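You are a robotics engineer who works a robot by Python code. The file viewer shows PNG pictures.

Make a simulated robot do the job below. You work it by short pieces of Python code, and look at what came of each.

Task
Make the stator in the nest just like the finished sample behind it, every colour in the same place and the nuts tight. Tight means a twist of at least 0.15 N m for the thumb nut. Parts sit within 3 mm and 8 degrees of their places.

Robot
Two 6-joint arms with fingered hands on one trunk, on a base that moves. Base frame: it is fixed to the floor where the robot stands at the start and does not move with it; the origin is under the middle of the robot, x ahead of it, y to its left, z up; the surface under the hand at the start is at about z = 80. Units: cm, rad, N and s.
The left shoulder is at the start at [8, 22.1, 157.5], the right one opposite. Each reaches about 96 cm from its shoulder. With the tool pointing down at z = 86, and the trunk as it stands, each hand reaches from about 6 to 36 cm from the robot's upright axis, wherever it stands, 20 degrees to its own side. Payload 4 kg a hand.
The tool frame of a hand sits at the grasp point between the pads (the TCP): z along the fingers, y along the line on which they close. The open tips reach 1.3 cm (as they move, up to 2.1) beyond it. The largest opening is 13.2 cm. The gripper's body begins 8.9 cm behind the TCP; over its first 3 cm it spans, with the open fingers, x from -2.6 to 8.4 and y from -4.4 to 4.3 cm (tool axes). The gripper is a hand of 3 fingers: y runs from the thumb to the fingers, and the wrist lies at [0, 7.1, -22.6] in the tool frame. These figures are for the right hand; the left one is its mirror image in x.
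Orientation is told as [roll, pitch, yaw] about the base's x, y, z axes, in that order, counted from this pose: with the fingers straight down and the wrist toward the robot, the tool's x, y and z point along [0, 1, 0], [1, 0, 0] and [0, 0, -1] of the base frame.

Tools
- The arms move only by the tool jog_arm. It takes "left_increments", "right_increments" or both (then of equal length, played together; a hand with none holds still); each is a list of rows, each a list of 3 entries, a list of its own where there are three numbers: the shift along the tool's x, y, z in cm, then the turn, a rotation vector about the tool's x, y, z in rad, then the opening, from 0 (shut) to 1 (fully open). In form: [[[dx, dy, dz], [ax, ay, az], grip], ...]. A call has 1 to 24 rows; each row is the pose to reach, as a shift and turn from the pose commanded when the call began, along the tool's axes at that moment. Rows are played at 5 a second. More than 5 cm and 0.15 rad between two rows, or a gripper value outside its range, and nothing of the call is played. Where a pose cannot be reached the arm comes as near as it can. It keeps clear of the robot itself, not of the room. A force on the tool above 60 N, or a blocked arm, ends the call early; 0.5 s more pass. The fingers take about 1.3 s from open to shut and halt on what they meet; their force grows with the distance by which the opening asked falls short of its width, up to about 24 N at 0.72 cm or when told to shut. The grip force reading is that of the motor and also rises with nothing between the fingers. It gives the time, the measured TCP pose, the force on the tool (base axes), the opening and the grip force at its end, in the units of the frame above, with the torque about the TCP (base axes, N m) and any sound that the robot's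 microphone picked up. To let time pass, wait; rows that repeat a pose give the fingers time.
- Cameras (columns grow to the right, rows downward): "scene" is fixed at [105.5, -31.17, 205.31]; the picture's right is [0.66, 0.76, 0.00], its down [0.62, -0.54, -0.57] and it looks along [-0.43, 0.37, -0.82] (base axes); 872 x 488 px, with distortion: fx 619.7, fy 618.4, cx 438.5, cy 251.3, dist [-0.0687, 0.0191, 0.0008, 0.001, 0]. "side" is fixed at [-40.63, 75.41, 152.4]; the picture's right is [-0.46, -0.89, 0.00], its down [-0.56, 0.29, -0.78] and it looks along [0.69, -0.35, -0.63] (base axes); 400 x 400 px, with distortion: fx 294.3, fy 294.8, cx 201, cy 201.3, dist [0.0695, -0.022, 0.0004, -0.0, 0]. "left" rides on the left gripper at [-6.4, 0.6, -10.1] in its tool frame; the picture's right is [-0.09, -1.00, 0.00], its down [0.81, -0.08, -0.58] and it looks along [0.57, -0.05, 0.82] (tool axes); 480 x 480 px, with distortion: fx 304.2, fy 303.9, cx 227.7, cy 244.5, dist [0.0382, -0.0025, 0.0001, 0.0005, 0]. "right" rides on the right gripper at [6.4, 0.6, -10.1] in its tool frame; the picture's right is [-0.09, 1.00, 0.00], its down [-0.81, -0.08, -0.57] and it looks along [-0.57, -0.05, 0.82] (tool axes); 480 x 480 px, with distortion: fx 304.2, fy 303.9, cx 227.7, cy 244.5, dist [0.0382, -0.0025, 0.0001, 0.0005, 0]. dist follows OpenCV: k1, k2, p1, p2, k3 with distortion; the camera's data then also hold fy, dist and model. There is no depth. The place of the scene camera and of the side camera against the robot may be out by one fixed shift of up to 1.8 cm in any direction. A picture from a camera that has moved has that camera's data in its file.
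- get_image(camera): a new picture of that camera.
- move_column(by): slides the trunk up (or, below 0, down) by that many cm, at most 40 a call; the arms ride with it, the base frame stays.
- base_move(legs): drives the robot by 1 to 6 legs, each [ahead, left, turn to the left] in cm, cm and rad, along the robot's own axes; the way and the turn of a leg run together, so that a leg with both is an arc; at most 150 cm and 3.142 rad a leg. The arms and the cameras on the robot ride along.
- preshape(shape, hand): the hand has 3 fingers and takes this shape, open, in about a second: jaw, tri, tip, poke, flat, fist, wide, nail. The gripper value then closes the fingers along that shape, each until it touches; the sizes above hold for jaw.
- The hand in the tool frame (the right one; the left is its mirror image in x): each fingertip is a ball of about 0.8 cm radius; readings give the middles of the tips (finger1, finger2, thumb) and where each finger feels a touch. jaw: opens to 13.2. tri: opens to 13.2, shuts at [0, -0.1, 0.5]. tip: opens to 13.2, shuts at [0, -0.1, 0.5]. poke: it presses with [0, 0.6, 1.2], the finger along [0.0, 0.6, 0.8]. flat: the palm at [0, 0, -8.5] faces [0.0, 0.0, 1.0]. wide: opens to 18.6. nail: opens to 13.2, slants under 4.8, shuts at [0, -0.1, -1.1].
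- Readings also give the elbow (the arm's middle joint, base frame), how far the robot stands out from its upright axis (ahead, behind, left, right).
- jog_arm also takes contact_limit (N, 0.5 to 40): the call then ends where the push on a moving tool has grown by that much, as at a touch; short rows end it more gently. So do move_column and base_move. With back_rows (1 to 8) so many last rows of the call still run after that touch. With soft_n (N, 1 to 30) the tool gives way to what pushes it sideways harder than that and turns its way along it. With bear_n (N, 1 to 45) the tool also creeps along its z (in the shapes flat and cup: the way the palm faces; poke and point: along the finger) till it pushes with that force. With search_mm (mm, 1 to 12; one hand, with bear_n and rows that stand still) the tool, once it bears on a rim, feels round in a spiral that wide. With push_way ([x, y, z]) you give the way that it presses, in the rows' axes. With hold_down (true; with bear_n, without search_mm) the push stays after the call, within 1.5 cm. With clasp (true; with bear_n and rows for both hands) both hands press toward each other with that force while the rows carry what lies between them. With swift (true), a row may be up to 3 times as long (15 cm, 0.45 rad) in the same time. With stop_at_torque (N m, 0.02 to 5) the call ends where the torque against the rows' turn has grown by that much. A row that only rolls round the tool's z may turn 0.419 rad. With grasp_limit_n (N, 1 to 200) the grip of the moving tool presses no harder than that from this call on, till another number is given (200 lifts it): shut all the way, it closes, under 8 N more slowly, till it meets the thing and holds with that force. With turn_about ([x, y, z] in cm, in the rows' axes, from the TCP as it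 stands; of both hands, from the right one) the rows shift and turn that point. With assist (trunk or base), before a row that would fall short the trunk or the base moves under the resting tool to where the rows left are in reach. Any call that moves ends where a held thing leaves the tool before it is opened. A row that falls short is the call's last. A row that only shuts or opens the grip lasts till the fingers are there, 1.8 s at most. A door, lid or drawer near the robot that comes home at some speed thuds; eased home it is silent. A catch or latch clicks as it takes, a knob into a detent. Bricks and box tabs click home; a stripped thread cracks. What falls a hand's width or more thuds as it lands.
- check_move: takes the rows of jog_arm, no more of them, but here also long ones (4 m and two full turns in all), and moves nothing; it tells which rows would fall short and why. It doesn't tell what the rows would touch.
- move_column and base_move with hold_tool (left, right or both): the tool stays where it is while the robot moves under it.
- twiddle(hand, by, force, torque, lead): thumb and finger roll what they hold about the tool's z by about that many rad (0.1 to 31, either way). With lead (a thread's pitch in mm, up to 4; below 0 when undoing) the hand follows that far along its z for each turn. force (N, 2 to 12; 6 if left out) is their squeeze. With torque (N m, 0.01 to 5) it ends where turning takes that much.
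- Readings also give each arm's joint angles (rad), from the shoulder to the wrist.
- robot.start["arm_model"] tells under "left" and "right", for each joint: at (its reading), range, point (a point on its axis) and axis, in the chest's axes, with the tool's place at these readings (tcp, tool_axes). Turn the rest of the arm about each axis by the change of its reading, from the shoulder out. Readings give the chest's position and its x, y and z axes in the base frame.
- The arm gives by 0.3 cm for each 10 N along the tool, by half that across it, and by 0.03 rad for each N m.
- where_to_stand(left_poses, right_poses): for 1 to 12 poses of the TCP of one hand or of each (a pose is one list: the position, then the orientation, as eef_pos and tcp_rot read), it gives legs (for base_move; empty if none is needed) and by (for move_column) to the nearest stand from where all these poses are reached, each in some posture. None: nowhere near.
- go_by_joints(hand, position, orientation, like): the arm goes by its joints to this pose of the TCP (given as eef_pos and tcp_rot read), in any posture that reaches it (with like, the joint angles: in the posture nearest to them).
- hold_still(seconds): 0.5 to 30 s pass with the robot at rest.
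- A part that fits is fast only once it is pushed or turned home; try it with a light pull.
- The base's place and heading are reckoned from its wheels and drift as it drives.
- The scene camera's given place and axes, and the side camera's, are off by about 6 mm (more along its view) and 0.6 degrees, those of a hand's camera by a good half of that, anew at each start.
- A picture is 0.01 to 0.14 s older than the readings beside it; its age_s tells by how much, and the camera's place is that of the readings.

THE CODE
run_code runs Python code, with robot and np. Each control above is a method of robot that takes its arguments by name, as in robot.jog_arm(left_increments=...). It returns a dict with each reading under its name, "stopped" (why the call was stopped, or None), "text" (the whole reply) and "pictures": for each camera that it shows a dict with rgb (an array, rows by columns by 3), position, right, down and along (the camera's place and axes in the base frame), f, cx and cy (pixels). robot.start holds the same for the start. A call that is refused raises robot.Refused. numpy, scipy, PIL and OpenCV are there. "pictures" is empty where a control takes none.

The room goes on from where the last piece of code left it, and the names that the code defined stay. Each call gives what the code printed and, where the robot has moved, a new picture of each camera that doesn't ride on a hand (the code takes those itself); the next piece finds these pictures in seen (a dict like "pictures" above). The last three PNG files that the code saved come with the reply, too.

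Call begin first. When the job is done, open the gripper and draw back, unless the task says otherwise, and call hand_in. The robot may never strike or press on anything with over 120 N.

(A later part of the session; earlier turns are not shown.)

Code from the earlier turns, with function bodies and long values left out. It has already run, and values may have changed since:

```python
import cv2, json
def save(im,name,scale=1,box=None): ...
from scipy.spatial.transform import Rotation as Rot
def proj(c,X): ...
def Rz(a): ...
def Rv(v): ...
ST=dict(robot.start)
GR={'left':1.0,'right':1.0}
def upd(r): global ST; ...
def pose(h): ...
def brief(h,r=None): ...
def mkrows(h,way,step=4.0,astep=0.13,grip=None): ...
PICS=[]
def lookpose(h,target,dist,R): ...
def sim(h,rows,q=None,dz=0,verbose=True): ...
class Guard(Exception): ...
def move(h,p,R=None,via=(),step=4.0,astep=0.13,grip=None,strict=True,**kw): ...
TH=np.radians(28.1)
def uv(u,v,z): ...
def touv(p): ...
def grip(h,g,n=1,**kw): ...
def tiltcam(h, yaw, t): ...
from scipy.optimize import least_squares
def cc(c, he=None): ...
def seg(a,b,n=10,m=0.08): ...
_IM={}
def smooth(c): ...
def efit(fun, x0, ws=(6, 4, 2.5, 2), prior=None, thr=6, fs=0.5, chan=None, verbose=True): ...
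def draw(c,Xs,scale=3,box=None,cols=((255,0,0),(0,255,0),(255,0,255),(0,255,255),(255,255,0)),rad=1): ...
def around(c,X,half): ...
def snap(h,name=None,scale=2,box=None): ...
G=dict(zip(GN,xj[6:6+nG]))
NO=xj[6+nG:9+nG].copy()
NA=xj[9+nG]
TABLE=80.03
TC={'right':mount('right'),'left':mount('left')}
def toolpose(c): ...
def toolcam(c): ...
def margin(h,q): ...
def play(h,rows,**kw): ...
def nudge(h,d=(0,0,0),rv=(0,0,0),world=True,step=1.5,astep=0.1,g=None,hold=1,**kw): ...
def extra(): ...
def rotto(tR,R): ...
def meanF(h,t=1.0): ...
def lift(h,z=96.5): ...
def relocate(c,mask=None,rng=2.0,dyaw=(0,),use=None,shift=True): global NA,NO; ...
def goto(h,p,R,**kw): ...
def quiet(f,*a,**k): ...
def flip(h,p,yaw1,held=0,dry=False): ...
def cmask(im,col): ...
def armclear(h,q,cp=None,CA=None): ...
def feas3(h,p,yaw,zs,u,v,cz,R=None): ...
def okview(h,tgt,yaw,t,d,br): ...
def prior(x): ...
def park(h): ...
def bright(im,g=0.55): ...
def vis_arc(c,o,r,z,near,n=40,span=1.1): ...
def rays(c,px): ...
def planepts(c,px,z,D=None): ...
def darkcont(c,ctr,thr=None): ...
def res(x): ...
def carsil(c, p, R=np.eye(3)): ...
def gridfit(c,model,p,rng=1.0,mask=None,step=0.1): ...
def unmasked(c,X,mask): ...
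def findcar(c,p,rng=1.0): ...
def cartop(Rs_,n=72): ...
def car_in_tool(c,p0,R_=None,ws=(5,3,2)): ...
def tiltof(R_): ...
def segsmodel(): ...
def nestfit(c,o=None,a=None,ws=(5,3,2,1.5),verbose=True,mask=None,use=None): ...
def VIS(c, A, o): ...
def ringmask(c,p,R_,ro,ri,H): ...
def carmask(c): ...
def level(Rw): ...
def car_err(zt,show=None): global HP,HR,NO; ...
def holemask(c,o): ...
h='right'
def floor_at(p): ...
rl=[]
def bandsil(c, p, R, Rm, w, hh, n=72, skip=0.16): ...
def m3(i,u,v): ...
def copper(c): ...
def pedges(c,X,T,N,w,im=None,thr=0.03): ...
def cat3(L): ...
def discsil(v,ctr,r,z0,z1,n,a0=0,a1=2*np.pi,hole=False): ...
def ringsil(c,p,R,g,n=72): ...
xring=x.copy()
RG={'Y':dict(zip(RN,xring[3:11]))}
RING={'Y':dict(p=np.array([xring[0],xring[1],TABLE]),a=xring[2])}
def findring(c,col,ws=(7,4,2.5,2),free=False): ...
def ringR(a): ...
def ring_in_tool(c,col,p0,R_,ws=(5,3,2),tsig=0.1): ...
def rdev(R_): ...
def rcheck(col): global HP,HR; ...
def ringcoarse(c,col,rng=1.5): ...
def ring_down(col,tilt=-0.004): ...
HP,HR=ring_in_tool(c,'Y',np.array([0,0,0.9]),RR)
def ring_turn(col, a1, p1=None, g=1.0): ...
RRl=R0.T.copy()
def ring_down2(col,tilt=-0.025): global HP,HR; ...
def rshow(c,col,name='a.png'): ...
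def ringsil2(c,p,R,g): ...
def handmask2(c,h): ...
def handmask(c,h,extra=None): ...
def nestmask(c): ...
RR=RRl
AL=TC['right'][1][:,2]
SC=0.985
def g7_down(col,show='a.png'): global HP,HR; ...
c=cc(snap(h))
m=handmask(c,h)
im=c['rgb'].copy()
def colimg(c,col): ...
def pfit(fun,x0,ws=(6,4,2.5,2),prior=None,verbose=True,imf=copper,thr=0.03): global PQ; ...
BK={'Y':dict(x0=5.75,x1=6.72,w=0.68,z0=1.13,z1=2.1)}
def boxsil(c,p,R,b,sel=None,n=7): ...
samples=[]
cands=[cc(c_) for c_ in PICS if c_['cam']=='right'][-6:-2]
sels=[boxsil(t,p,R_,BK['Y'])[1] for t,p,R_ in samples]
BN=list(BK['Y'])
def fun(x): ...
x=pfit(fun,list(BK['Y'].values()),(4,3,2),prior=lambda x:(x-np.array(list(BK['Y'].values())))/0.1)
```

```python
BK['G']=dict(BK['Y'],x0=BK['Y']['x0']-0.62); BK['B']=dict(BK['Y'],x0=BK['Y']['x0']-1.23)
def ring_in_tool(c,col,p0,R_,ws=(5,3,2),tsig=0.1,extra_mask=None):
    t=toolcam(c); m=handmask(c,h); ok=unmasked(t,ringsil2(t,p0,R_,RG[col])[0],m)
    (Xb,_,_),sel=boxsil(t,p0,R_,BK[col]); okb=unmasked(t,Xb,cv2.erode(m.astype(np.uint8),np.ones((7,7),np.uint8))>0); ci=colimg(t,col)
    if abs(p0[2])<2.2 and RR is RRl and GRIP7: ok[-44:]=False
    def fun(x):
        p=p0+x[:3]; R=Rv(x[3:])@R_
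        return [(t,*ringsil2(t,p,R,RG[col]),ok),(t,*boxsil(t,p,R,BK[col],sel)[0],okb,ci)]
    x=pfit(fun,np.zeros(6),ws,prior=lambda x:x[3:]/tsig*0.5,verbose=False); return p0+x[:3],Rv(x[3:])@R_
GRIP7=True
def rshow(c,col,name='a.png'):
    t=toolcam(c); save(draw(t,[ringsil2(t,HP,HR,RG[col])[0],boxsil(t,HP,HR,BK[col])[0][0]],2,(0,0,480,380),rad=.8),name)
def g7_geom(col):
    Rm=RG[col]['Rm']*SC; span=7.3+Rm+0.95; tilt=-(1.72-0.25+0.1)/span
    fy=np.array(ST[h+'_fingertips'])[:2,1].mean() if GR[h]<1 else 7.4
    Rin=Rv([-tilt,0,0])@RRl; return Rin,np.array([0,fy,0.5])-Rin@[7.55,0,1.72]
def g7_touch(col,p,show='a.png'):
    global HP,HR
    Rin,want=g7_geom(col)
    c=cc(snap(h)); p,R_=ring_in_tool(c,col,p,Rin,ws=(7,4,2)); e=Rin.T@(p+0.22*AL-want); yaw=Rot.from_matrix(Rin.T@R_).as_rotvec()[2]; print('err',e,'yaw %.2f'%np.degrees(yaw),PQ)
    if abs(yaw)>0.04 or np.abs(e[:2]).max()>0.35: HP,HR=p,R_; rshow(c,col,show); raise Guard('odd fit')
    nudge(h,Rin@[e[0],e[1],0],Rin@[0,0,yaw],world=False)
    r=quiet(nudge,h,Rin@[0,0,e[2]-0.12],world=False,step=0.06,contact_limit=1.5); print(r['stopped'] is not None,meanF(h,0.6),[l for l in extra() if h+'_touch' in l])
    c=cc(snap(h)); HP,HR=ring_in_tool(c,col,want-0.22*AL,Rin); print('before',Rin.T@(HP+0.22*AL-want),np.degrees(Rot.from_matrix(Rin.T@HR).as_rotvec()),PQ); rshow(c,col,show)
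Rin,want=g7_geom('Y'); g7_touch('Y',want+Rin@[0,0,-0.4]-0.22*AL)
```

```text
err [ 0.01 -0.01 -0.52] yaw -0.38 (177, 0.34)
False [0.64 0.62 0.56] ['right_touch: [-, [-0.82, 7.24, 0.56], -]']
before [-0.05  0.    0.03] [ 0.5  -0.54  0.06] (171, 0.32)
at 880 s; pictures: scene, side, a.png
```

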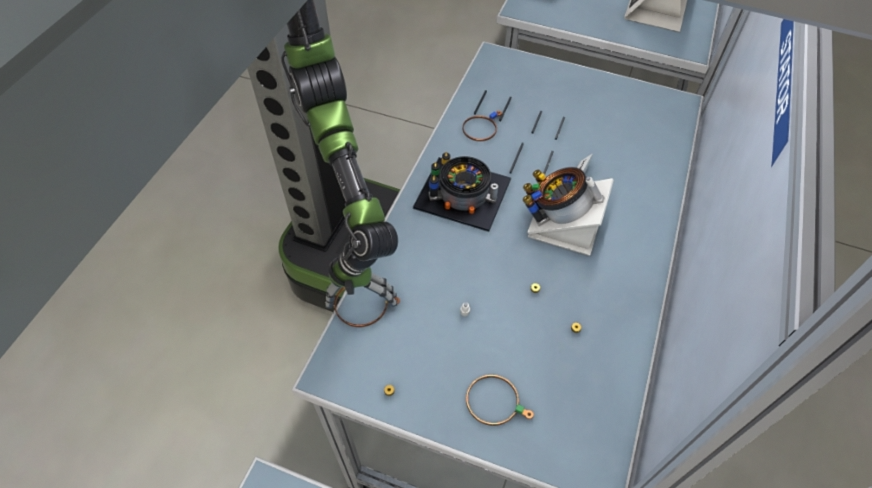

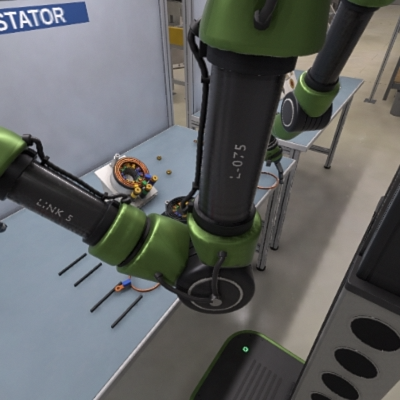

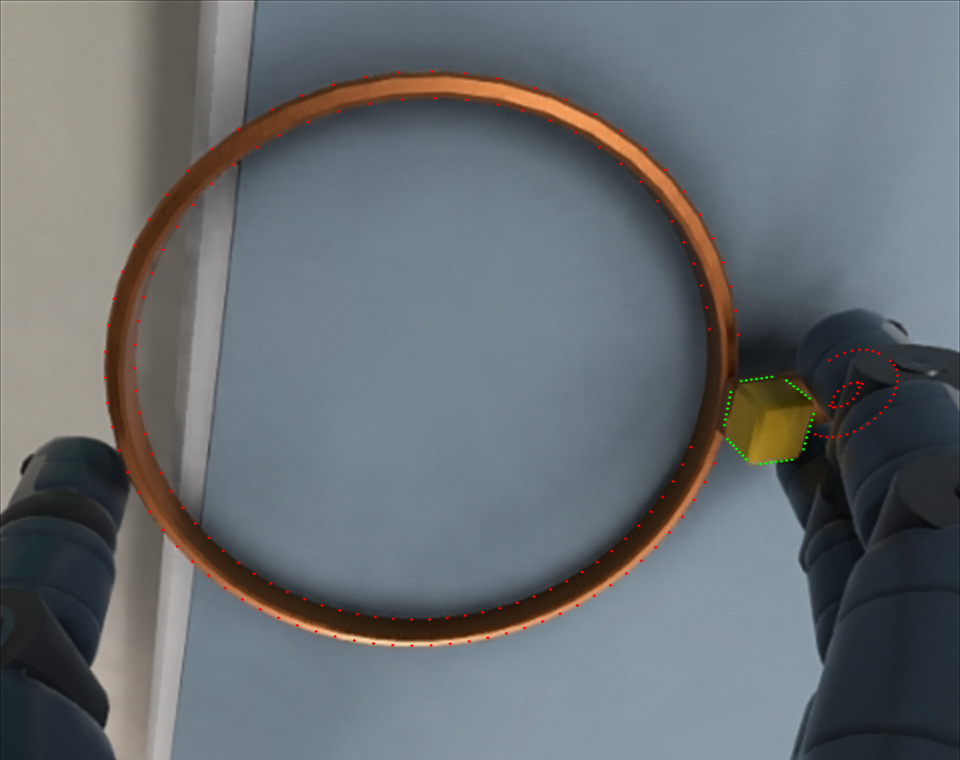

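```python
import datetime, inspect
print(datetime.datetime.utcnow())
c=snap('right','r0')
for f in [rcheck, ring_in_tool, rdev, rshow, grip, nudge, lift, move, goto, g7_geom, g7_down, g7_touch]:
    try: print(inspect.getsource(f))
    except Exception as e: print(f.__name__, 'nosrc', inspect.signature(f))
print(pose('right'))
```

```text
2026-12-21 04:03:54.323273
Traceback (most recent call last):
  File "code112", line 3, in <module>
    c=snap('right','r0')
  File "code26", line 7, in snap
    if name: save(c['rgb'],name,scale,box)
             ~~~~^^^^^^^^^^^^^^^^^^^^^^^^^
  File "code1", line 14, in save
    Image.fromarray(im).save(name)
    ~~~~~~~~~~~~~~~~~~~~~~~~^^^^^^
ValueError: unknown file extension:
at 880 s; pictures: none, as the robot has not moved
```

```python
c=snap('right','r0.png')
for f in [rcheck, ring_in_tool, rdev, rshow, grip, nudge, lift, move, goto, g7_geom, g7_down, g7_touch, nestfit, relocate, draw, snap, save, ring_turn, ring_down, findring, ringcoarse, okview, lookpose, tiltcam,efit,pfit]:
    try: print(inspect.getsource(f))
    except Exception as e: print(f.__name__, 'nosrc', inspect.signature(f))
print(pose('right'))
```

```text
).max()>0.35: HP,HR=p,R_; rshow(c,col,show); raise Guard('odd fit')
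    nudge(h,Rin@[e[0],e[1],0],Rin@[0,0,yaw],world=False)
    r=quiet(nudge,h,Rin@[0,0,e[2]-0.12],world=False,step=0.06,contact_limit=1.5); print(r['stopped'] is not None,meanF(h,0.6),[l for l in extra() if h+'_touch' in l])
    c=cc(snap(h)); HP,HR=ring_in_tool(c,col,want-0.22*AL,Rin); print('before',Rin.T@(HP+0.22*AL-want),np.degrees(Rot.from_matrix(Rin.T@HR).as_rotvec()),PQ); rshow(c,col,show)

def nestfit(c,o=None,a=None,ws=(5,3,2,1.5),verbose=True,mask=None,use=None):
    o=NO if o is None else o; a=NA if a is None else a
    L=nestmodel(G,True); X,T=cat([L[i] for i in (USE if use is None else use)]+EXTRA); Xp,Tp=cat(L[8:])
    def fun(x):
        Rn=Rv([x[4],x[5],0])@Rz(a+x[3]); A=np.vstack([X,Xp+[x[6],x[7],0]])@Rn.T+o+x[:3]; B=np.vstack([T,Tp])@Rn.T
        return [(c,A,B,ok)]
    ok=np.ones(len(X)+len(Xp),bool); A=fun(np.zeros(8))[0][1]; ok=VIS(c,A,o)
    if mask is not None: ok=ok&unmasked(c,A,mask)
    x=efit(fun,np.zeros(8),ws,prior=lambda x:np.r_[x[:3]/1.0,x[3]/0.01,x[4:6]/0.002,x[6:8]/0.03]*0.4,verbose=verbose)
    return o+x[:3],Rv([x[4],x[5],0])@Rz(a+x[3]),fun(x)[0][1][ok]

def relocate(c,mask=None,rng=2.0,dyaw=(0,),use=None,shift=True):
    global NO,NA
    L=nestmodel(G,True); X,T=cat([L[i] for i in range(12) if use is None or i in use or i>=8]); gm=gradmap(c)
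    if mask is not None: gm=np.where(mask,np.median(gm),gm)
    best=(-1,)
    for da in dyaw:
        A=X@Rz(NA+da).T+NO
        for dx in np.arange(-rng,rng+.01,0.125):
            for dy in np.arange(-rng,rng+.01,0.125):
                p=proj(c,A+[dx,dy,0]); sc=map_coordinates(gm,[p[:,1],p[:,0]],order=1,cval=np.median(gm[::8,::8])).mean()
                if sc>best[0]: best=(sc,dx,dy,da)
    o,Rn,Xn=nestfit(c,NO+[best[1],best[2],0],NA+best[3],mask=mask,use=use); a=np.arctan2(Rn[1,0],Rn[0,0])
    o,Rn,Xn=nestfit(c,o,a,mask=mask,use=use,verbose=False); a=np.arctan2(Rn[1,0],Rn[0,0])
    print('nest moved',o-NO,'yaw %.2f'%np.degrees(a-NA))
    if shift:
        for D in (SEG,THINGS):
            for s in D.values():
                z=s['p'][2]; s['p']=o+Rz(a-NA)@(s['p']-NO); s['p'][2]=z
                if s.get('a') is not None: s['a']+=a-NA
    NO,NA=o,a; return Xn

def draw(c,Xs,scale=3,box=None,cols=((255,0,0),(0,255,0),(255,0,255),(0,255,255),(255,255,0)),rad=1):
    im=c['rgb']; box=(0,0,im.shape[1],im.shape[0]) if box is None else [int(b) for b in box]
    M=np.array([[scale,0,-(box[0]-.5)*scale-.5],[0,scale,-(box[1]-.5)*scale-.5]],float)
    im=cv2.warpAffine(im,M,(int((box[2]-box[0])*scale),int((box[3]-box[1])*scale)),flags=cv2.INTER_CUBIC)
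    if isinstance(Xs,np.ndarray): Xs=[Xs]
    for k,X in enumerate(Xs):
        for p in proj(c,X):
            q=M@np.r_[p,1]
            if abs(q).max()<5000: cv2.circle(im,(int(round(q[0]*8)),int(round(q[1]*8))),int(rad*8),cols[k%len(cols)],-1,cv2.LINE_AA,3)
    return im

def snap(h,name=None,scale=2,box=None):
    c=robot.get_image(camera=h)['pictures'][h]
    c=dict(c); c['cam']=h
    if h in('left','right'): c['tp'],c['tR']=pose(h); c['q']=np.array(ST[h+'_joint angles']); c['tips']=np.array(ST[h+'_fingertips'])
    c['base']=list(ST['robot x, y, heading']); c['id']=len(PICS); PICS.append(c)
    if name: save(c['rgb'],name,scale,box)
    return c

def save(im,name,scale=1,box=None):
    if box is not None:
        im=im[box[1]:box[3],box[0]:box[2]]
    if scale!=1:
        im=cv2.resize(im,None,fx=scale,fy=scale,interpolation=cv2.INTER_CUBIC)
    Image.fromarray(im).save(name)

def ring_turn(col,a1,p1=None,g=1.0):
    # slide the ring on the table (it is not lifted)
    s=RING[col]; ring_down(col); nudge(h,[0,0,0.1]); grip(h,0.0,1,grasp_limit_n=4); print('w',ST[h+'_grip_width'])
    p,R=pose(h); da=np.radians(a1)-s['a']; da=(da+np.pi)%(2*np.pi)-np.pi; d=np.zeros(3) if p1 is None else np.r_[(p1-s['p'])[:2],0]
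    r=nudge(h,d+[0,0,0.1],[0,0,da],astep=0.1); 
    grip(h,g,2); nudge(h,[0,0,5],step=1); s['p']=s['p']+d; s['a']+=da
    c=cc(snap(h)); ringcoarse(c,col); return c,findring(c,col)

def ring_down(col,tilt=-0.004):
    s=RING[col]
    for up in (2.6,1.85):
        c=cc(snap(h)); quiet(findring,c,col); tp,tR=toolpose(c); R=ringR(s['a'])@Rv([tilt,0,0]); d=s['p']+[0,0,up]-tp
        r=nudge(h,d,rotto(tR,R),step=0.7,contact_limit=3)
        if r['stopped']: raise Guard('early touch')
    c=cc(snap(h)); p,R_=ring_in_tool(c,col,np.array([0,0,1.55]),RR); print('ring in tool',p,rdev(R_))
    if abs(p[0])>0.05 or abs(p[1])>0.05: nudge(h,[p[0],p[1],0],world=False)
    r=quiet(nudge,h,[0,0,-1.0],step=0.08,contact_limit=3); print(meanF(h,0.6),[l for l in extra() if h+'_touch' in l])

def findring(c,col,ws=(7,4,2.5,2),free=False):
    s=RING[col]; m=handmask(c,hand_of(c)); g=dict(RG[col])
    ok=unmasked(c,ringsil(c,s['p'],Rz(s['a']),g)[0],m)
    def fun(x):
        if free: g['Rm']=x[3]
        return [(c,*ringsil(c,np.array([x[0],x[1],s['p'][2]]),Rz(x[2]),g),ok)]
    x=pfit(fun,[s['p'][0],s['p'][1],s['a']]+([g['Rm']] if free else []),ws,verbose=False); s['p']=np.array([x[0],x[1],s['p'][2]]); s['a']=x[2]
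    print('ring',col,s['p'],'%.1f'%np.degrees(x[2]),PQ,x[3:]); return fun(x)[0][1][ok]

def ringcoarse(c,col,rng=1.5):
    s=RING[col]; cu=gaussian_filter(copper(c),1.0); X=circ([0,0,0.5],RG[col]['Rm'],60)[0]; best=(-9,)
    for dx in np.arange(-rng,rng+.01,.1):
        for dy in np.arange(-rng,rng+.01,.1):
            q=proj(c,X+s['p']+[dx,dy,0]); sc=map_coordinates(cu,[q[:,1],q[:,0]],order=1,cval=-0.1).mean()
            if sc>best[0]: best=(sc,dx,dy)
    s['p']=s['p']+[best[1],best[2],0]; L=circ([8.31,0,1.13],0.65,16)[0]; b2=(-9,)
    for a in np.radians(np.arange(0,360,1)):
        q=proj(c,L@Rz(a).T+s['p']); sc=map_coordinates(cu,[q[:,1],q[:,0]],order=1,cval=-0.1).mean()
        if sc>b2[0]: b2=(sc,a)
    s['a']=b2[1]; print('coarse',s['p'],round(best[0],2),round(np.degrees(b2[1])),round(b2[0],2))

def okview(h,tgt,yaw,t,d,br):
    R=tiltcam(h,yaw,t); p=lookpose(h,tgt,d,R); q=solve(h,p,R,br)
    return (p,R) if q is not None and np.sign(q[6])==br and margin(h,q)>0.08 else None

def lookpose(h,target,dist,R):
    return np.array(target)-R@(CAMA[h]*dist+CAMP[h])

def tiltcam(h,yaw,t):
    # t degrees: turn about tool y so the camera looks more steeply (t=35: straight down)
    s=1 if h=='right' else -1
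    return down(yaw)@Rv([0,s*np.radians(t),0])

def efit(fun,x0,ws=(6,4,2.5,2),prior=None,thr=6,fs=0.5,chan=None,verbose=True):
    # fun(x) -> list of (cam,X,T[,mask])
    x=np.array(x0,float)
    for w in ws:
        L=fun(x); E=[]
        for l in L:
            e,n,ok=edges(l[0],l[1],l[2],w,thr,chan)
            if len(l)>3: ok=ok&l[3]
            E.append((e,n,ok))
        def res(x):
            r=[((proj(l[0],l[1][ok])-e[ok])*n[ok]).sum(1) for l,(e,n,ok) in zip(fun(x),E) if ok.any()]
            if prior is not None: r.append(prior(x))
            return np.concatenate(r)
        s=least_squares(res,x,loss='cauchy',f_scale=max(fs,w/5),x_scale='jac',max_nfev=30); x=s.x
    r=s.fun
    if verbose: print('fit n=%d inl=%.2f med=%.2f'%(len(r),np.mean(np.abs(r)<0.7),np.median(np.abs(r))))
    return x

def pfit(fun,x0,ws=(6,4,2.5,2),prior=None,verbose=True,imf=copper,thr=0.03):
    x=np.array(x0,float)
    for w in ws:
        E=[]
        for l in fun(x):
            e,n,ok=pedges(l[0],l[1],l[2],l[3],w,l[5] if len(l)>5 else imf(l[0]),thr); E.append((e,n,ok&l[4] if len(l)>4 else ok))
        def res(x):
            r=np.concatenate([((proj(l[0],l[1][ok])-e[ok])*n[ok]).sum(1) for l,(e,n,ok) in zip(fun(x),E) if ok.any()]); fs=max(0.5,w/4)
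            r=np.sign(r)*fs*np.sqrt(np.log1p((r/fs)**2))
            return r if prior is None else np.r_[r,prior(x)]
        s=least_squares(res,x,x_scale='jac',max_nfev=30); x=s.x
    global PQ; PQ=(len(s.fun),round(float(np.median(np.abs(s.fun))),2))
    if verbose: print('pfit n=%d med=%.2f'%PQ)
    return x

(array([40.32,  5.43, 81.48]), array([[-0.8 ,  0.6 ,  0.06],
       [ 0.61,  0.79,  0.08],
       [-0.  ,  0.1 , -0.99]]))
at 880 s; pictures: r0.png
```

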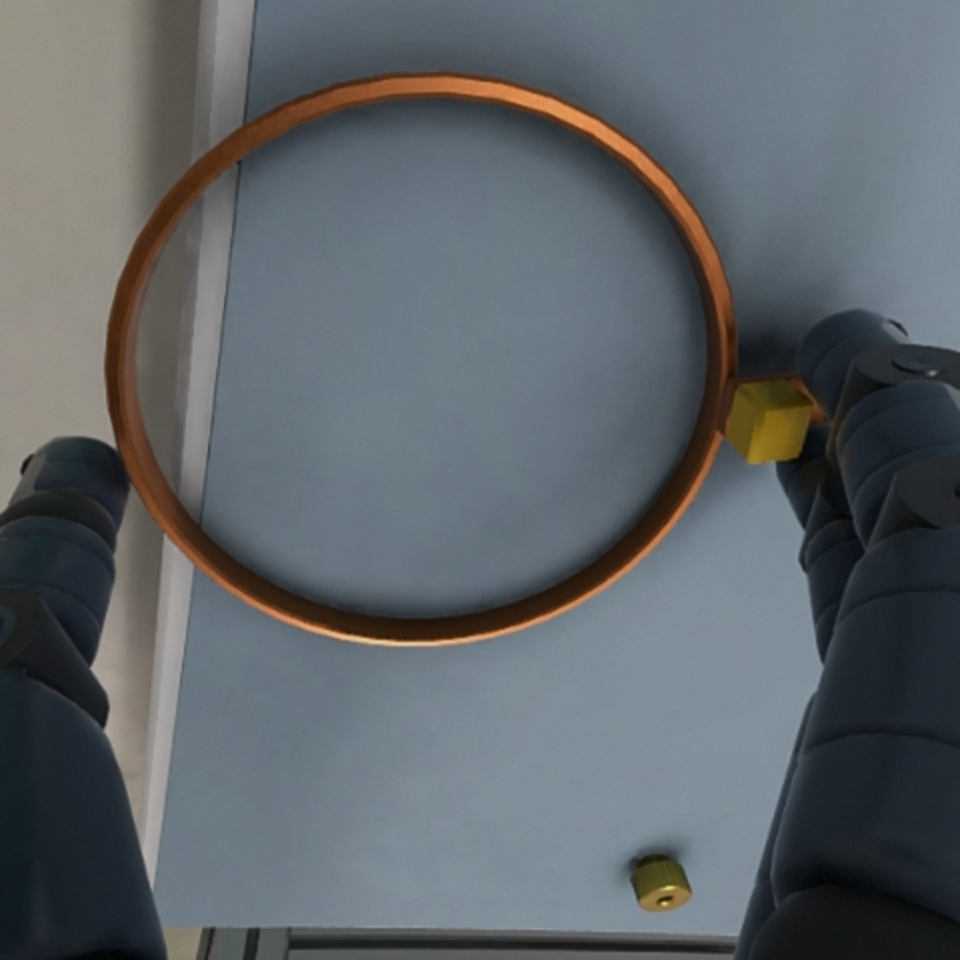

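```python
print(meanF(h,0.6))
grip(h,0.0,1,grasp_limit_n=4); print(meanF(h,0.6),[l for l in extra() if h+'_touch' in l], ST[h+'_fingertips'])
c=rcheck('Y'); rshow(c,'Y','a.png')
nudge(h,[0,0,1.0],step=0.15); print(meanF(h,0.6),[l for l in extra() if h+'_touch' in l], ST[h+'_fingertips'])
c=rcheck('Y'); rshow(c,'Y','b.png')
```

```text
[0.38 0.31 0.51]
[-0.18 -0.15  1.12] ['right_touch: [[0.63, 7.18, 0.62], [-0.7, 6.79, 0.11], [0.05, -6.31, 0.22]]'] [[1.23, 7.06, 0.55], [-1.2, 7.23, 0.6], [-0.03, -7.04, 0.41]]
held [ 0.14 -0.37  1.18] [5.98 0.62 0.05] (159, 0.31) 12.62 4.0
[ 0.27 -0.32 -0.83] ['right_touch: [[0.6, 6.86, 0.15], [-0.71, 6.67, 0.08], [0.07, -6.34, 0.25]]'] [[1.21, 7.19, 0.6], [-1.2, 7.23, 0.6], [-0.03, -7.04, 0.41]]
held [ 0.12 -0.37  1.21] [ 6.31 -0.32  0.31] (164, 0.32) 12.59 4.1
at 884 s; pictures: scene, side, a.png, b.png
```

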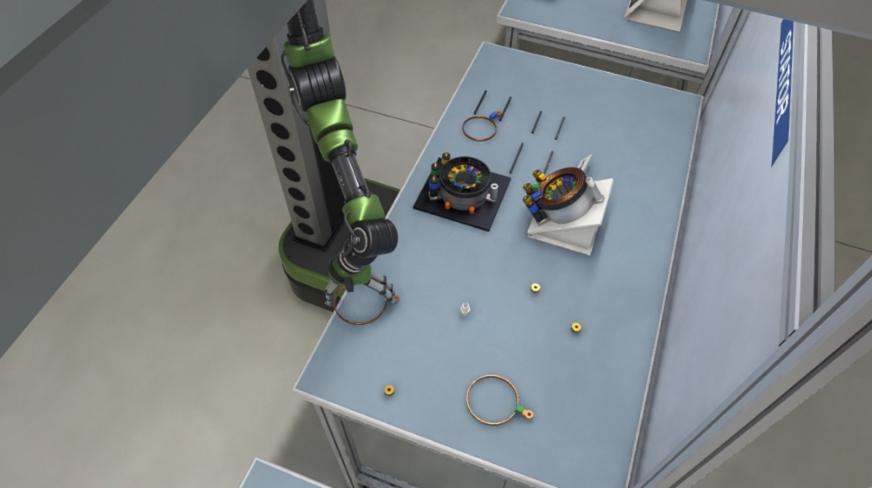

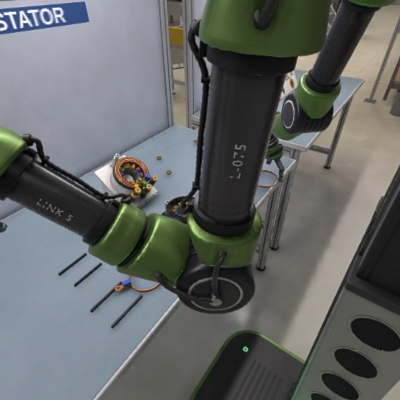

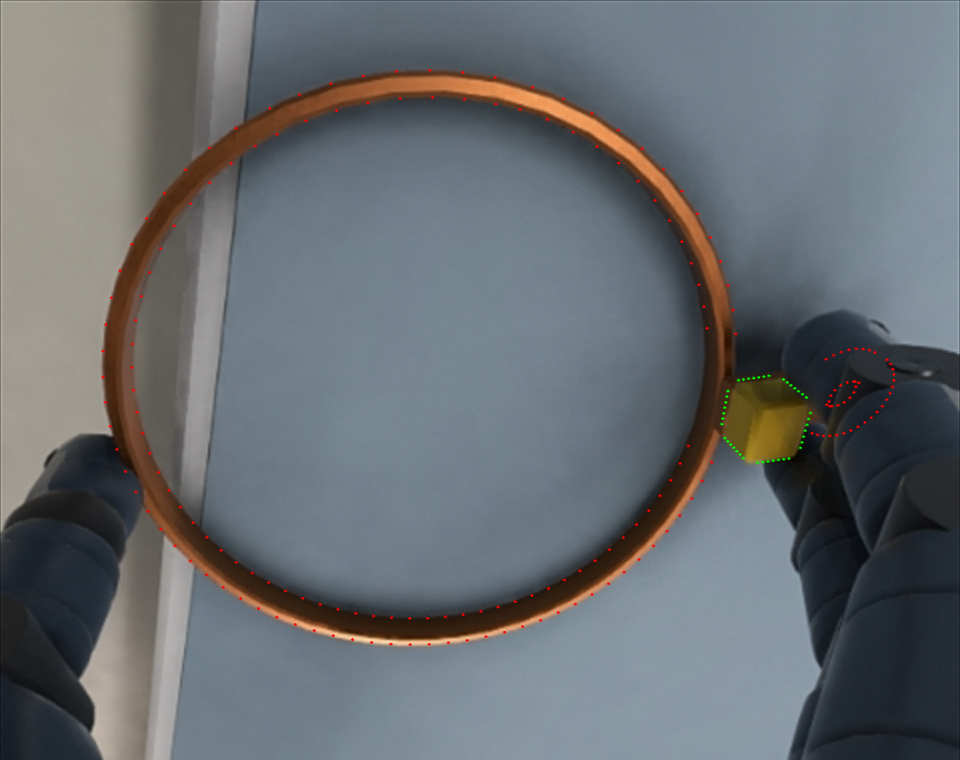

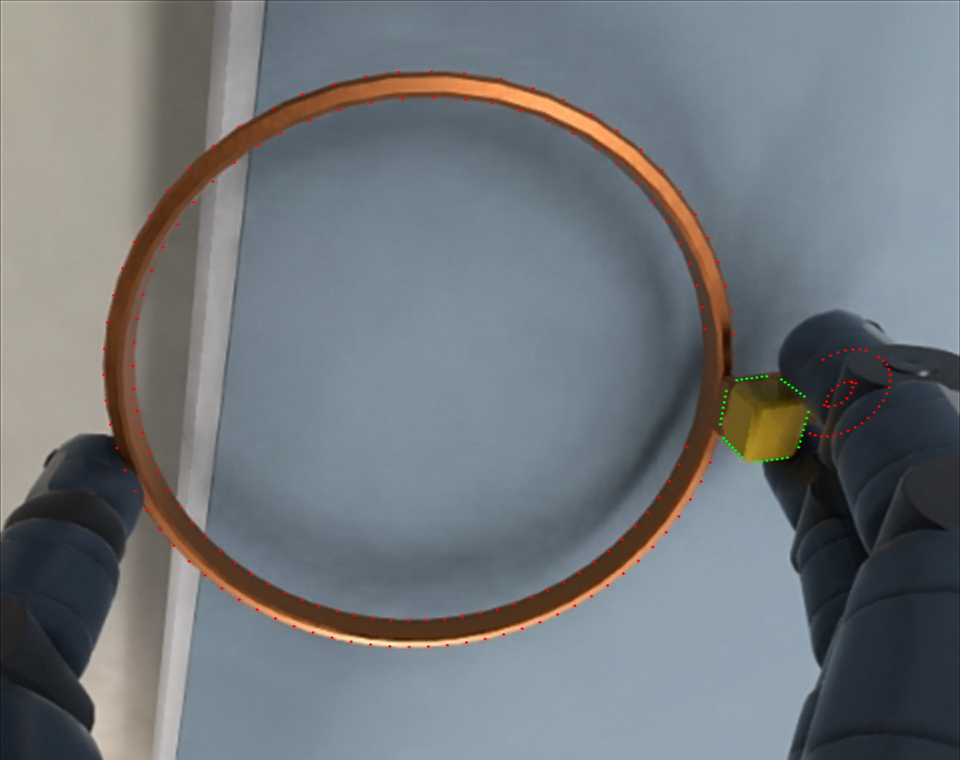

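```python
U=np.array([np.cos(TH),np.sin(TH),0]) if abs(TH)<2 else np.array([np.cos(np.radians(TH)),np.sin(np.radians(TH)),0]); V=np.array([-U[1],U[0],0]); print(U)
def tch(): return [l for l in extra() if h+'_touch' in l]
nudge(h,[0,0,0.4],step=0.2)
nudge(h,3*U,step=0.4); print(tch()); c=rcheck('Y')
for k in range(2):
    nudge(h,5*V,step=1.2); nudge(h,-5*V,step=1.2); print(tch()); c=rcheck('Y')
upd(robot.hold_still(seconds=10)); print(tch()); c=rcheck('Y'); rshow(c,'Y','b.png')
```

```text
[0.88 0.47 0.  ]
['right_touch: [[0.6, 6.79, 0.23], [-0.71, 6.69, 0.05], [0.12, -6.32, 0.16]]']
held [ 0.13 -0.38  1.2 ] [ 6.29 -0.22  0.26] (165, 0.32) 12.59 4.0
['right_touch: [[0.61, 6.77, 0.19], [-0.72, 6.77, 0.06], [0.14, -6.26, 0.33]]']
held [ 0.11 -0.36  1.21] [ 6.3  -0.76  0.5 ] (162, 0.3) 12.55 3.9
['right_touch: [[0.52, 6.73, 0.18], [-0.73, 6.87, 0.09], [0.11, -6.29, 0.29]]']
held [ 0.11 -0.35  1.22] [ 6.28 -0.81  0.53] (161, 0.29) 12.55 4.1
['right_touch: [[0.58, 6.73, 0.17], [-0.72, 6.69, 0.1], [0.05, -6.33, 0.32]]']
held [ 0.11 -0.35  1.22] [ 6.3  -0.8   0.54] (161, 0.29) 12.55 4.1
at 904 s; pictures: scene, side, b.png
```

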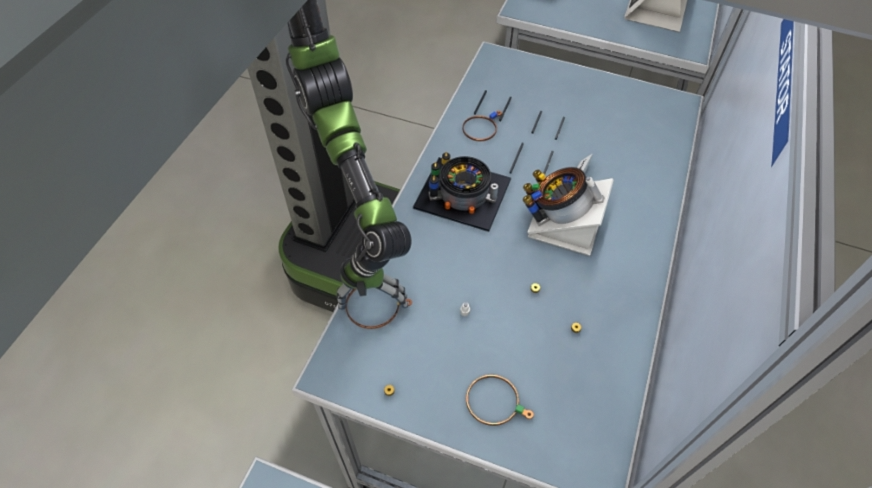

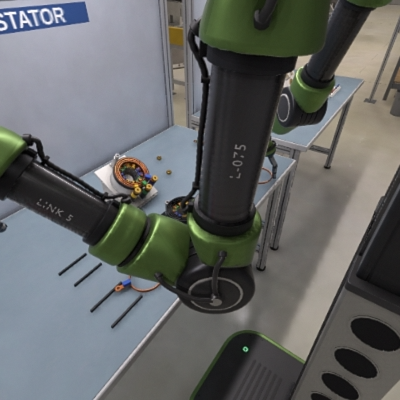

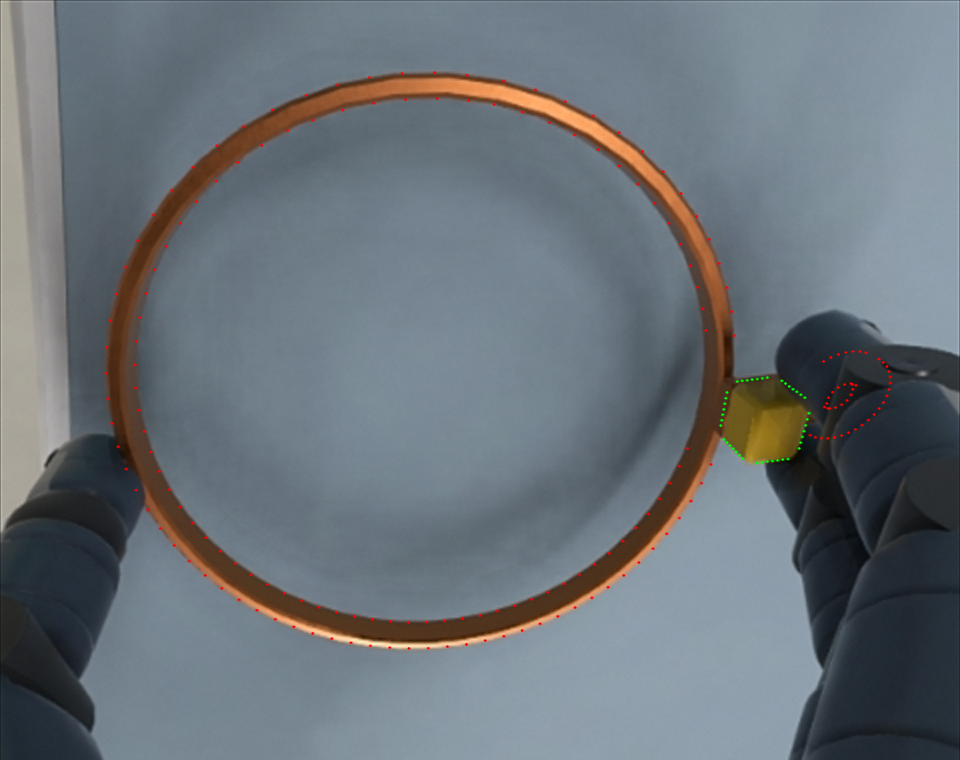

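```python
def ring2tool(P,Rr):
    R=Rr@HR.T; return np.array(P)-R@(HP+0.22*AL),R
def ringnow():
    p,R=pose(h); return p+R@(HP+0.22*AL),R@HR
P,Rr=ringnow(); print(touv(P),np.degrees(Rot.from_matrix(Rr).as_euler('xyz')))
PA={'Y':np.pi-G['pa'],'G':np.pi,'B':np.pi+G['pa']}
for v1,y1 in ((-5,110),(0,130),(0,150),(0,176)):
    way=[ring2tool(uv(44,v1,81.5),Rz(np.radians((53+y1)/2)))]+[ring2tool(uv(44,v1,81.5),Rz(np.radians(y1))),ring2tool(uv(44,v1,91.5),Rz(np.radians(y1))),ring2tool(NO+[0,0,4.8],Rz(NA+PA['Y']))]
    rows=mkrows(h,way,1.5,0.07); e,qs=sim(h,rows,verbose=False); print(v1,y1,len(rows),e,min(margin(h,q) for q in qs),qs[-1],np.abs(np.diff(qs,axis=0)).max())
```

```text
[ 41.13 -14.28  81.53] [-0.94  0.05 52.22]
-5 110 44 0.00025505008990296956 0.31208273798550423 [-0.33 -0.08  0.    1.67 -0.47 -1.23 -2.2 ] 0.06460342393841279
0 130 45 0.0004085009059781636 0.29314298518989934 [-0.33 -0.08  0.    1.67 -0.47 -1.23 -2.2 ] 0.06722954781901413
0 150 51 0.0005650042698417337 0.27340968207131305 [-0.33 -0.08  0.    1.67 -0.47 -1.23 -2.2 ] 0.08309439506055005
0 176 57 1.3242361595360432 0.0 [-0.33 -0.08  0.    1.67 -0.47 -1.23 -2.2 ] 0.1102673824214584
at 904 s; pictures: none, as the robot has not moved
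```

```python
p,R=ring2tool(uv(44,0,81.6),Rz(np.radians(140)))
move(h,p,R,via=[ring2tool(uv(43.5,-7,81.6),Rz(np.radians(95)))],step=1.0,astep=0.06); c=rcheck('Y'); print(tch())
assert ST[h+'_grip_width']>12
nudge(h,[0,0,10],step=0.7); c=rcheck('Y'); print(tch()); rshow(c,'Y','b.png')
```

```text
held [ 0.11 -0.35  1.22] [ 6.12 -0.77  0.49] (162, 0.2) 12.54 3.5
['right_touch: [[0.65, 6.75, 0.16], [-0.68, 6.78, 0.08], [0.05, -6.28, 0.39]]']
held [ 0.07 -0.37  1.25] [ 6.  -2.9  0.8] (162, 0.19) 12.47 3.8
['right_touch: [[0.59, 6.72, 0.26], [-0.71, 6.8, 0.24], [0.1, -6.31, 0.26]]']
at 914 s; pictures: scene, side, b.png
```

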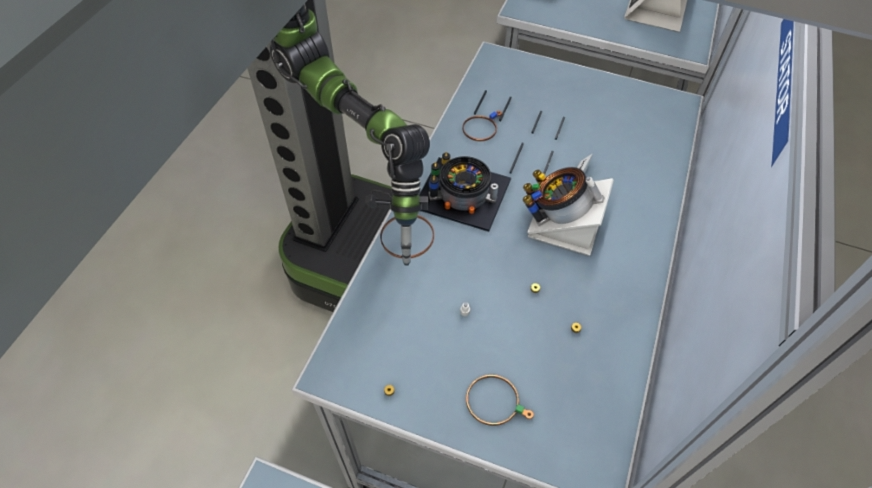

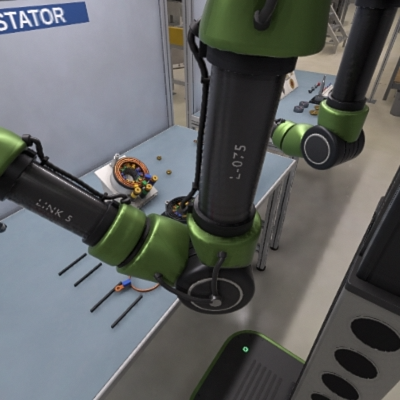

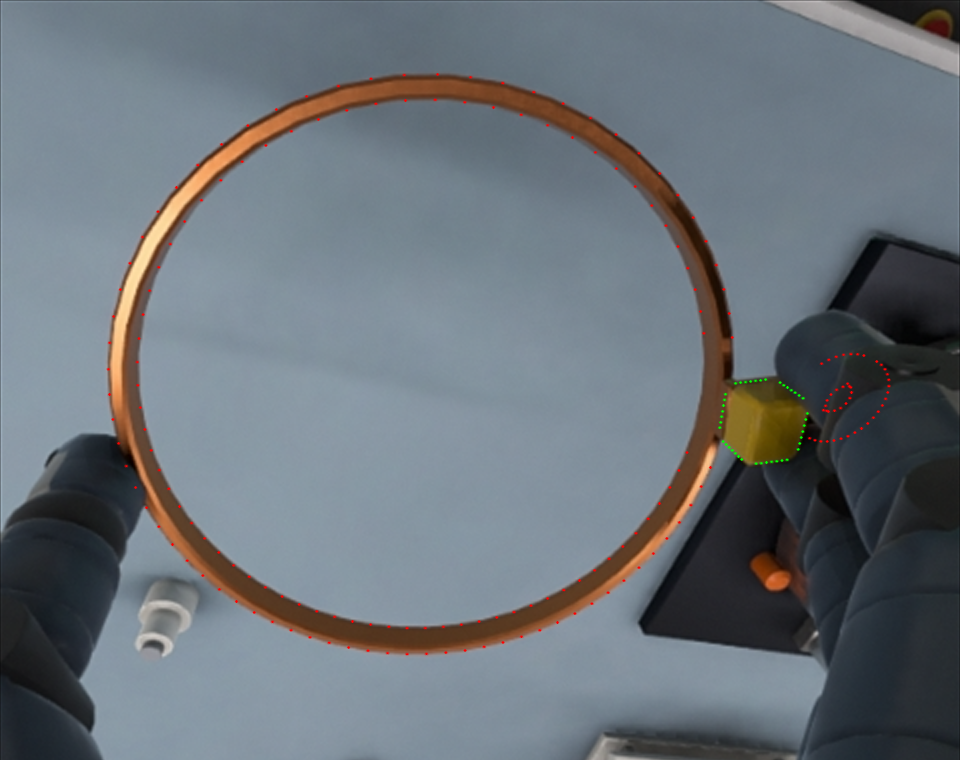

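```python
def smooth(h,p,R,step=1.0,astep=0.05,**kw):
    p0,R0=pose(h); rv=Rot.from_matrix(R0.T@R).as_rotvec(); n=int(np.clip(np.ceil(1.5*max(np.linalg.norm(p-p0)/step,np.linalg.norm(rv)/astep)),3,22))
    s=(1-np.cos(np.pi*np.arange(1,n+1)/n))/2
    return play(h,[(p0+(p-p0)*k,R0@Rv(rv*k),GR[h]) for k in s],**kw)
P,Rr=ringnow()
Pm=(P+NO+[0,0,4.6])/2
smooth(h,*ring2tool(Pm,Rz(np.radians(158)))); c=rcheck('Y'); assert ST[h+'_grip_width']>12
smooth(h,*ring2tool(NO+[0,0,4.4],Rz(NA+PA['Y']))); c=rcheck('Y'); print(tch()); rshow(c,'Y','b.png')
save(bright(c['rgb']),'c.png',2)
```

```text
Traceback (most recent call last):
  File "code120", line 7, in <module>
    smooth(h,*ring2tool(Pm,Rz(np.radians(158)))); c=rcheck('Y'); assert ST[h+'_grip_width']>12
                                                    ~~~~~~^^^^^
  File "code98", line 4, in rcheck
    c=cc(snap(h)); HP,HR=ring_in_tool(c,col,HP,HR,ws=(8,5,3,2)); print('held',HP,rdev(HR),PQ,ST[h+'_grip_width'],ST[h+'_grip_force']); return c
                         ~~~~~~~~~~~~^^^^^^^^^^^^^^^^^^^^^^^^^^
  File "code111", line 5, in ring_in_tool
    (Xb,_,_),sel=boxsil(t,p0,R_,BK[col]); okb=unmasked(t,Xb,cv2.erode(m.astype(np.uint8),np.ones((7,7),np.uint8))>0); ci=colimg(t,col)
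                                                                                                                         ~~~~~~^^^^^^^
  File "code110", line 5, in colimg
    r,g,b=smooth(c); t=r+g+b+40
          ~~~~~~^^^
TypeError: smooth() missing 2 required positional arguments: 'p' and 'R'
at 918 s; pictures: scene, side
```

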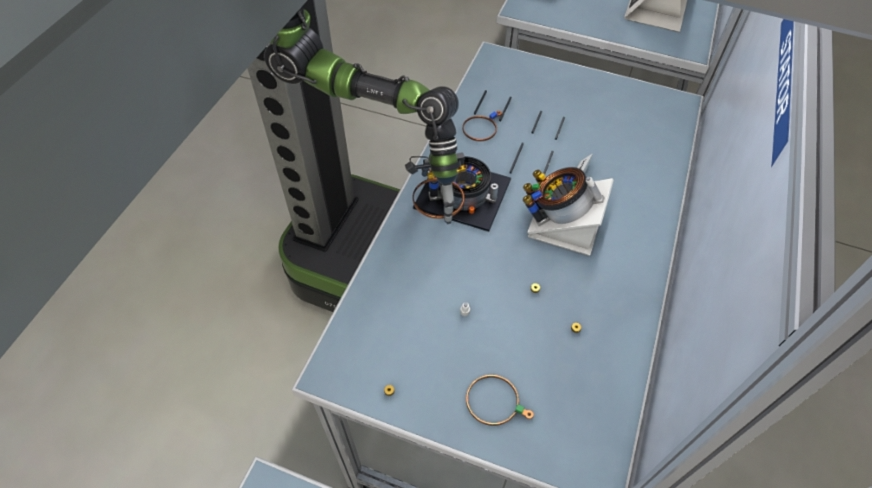

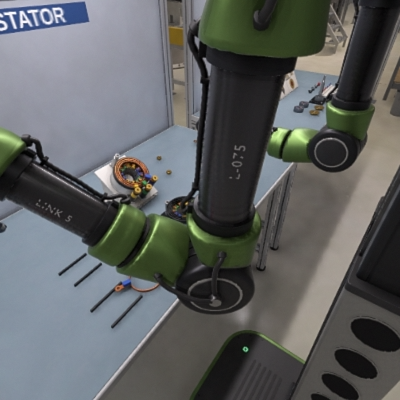

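```python
import linecache, re
glide=smooth
def oldsrc(name):
    out=[]
    for i in range(0,200):
        L=linecache.getlines('code%d'%i)
        for k,l in enumerate(L):
            if l.startswith('def %s('%name):
                s=[l]
                for m in L[k+1:]:
                    if m.startswith((' ','\t')): s.append(m)
                    else: break
                out.append((i,''.join(s)))
    return out
for i,s in oldsrc('smooth'): print(i,s)
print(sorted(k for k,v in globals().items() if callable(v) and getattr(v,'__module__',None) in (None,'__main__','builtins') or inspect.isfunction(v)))
```

```text
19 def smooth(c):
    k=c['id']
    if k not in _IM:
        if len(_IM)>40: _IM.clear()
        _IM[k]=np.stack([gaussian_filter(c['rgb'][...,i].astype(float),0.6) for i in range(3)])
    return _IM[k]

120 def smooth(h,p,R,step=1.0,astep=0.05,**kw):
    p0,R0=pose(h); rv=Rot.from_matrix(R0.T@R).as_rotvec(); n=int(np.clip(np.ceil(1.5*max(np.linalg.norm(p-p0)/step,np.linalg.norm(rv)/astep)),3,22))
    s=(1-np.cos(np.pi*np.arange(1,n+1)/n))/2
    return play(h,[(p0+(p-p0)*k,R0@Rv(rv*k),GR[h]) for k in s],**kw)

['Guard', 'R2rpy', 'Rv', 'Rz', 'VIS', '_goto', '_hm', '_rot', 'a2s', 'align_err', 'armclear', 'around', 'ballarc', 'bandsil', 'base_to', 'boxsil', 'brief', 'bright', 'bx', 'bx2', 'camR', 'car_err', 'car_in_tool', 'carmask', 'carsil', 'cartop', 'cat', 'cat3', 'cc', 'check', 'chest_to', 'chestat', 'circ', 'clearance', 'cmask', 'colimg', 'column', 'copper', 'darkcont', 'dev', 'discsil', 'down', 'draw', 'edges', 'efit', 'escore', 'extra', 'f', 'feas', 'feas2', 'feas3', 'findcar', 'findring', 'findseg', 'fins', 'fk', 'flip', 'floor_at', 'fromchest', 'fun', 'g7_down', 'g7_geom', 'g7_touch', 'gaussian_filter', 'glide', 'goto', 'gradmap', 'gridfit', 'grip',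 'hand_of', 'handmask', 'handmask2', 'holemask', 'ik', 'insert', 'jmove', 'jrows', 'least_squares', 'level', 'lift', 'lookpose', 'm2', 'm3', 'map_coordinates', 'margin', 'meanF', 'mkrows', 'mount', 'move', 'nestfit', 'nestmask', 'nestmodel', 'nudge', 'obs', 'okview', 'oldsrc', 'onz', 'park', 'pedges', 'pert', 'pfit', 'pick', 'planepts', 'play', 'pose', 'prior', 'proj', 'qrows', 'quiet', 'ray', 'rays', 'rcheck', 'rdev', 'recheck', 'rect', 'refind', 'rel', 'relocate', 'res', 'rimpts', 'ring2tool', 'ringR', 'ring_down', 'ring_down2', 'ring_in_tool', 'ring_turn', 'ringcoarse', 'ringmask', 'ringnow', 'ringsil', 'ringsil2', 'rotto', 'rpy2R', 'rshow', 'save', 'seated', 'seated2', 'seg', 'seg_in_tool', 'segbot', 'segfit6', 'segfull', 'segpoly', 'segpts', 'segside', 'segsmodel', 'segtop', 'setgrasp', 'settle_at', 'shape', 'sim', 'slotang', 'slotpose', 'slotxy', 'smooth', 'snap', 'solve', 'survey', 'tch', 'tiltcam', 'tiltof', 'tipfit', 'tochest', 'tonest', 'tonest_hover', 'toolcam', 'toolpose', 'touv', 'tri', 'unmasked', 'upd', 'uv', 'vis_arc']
at 918 s; pictures: none, as the robot has not moved
```

```python
exec(oldsrc('smooth')[0][1])
c=rcheck('Y'); assert ST[h+'_grip_width']>12
glide(h,*ring2tool(NO+[0,0,4.4],Rz(NA+PA['Y']))); c=rcheck('Y'); print(tch()); rshow(c,'Y','b.png')
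save(bright(c['rgb']),'c.png',2)
```

```text
held [ 0.11 -0.36  1.2 ] [ 5.67 -0.94  0.47] (158, 0.24) 12.42 4.3
held [ 0.14 -0.39  1.2 ] [ 6.12 -1.13  0.79] (156, 0.25) 12.36 4.4
['right_touch: [[0.6, 6.71, 0.15], [-0.65, 6.68, 0.15], [0.02, -6.4, 0.32]]']
at 923 s; pictures: scene, side, b.png, c.png
```

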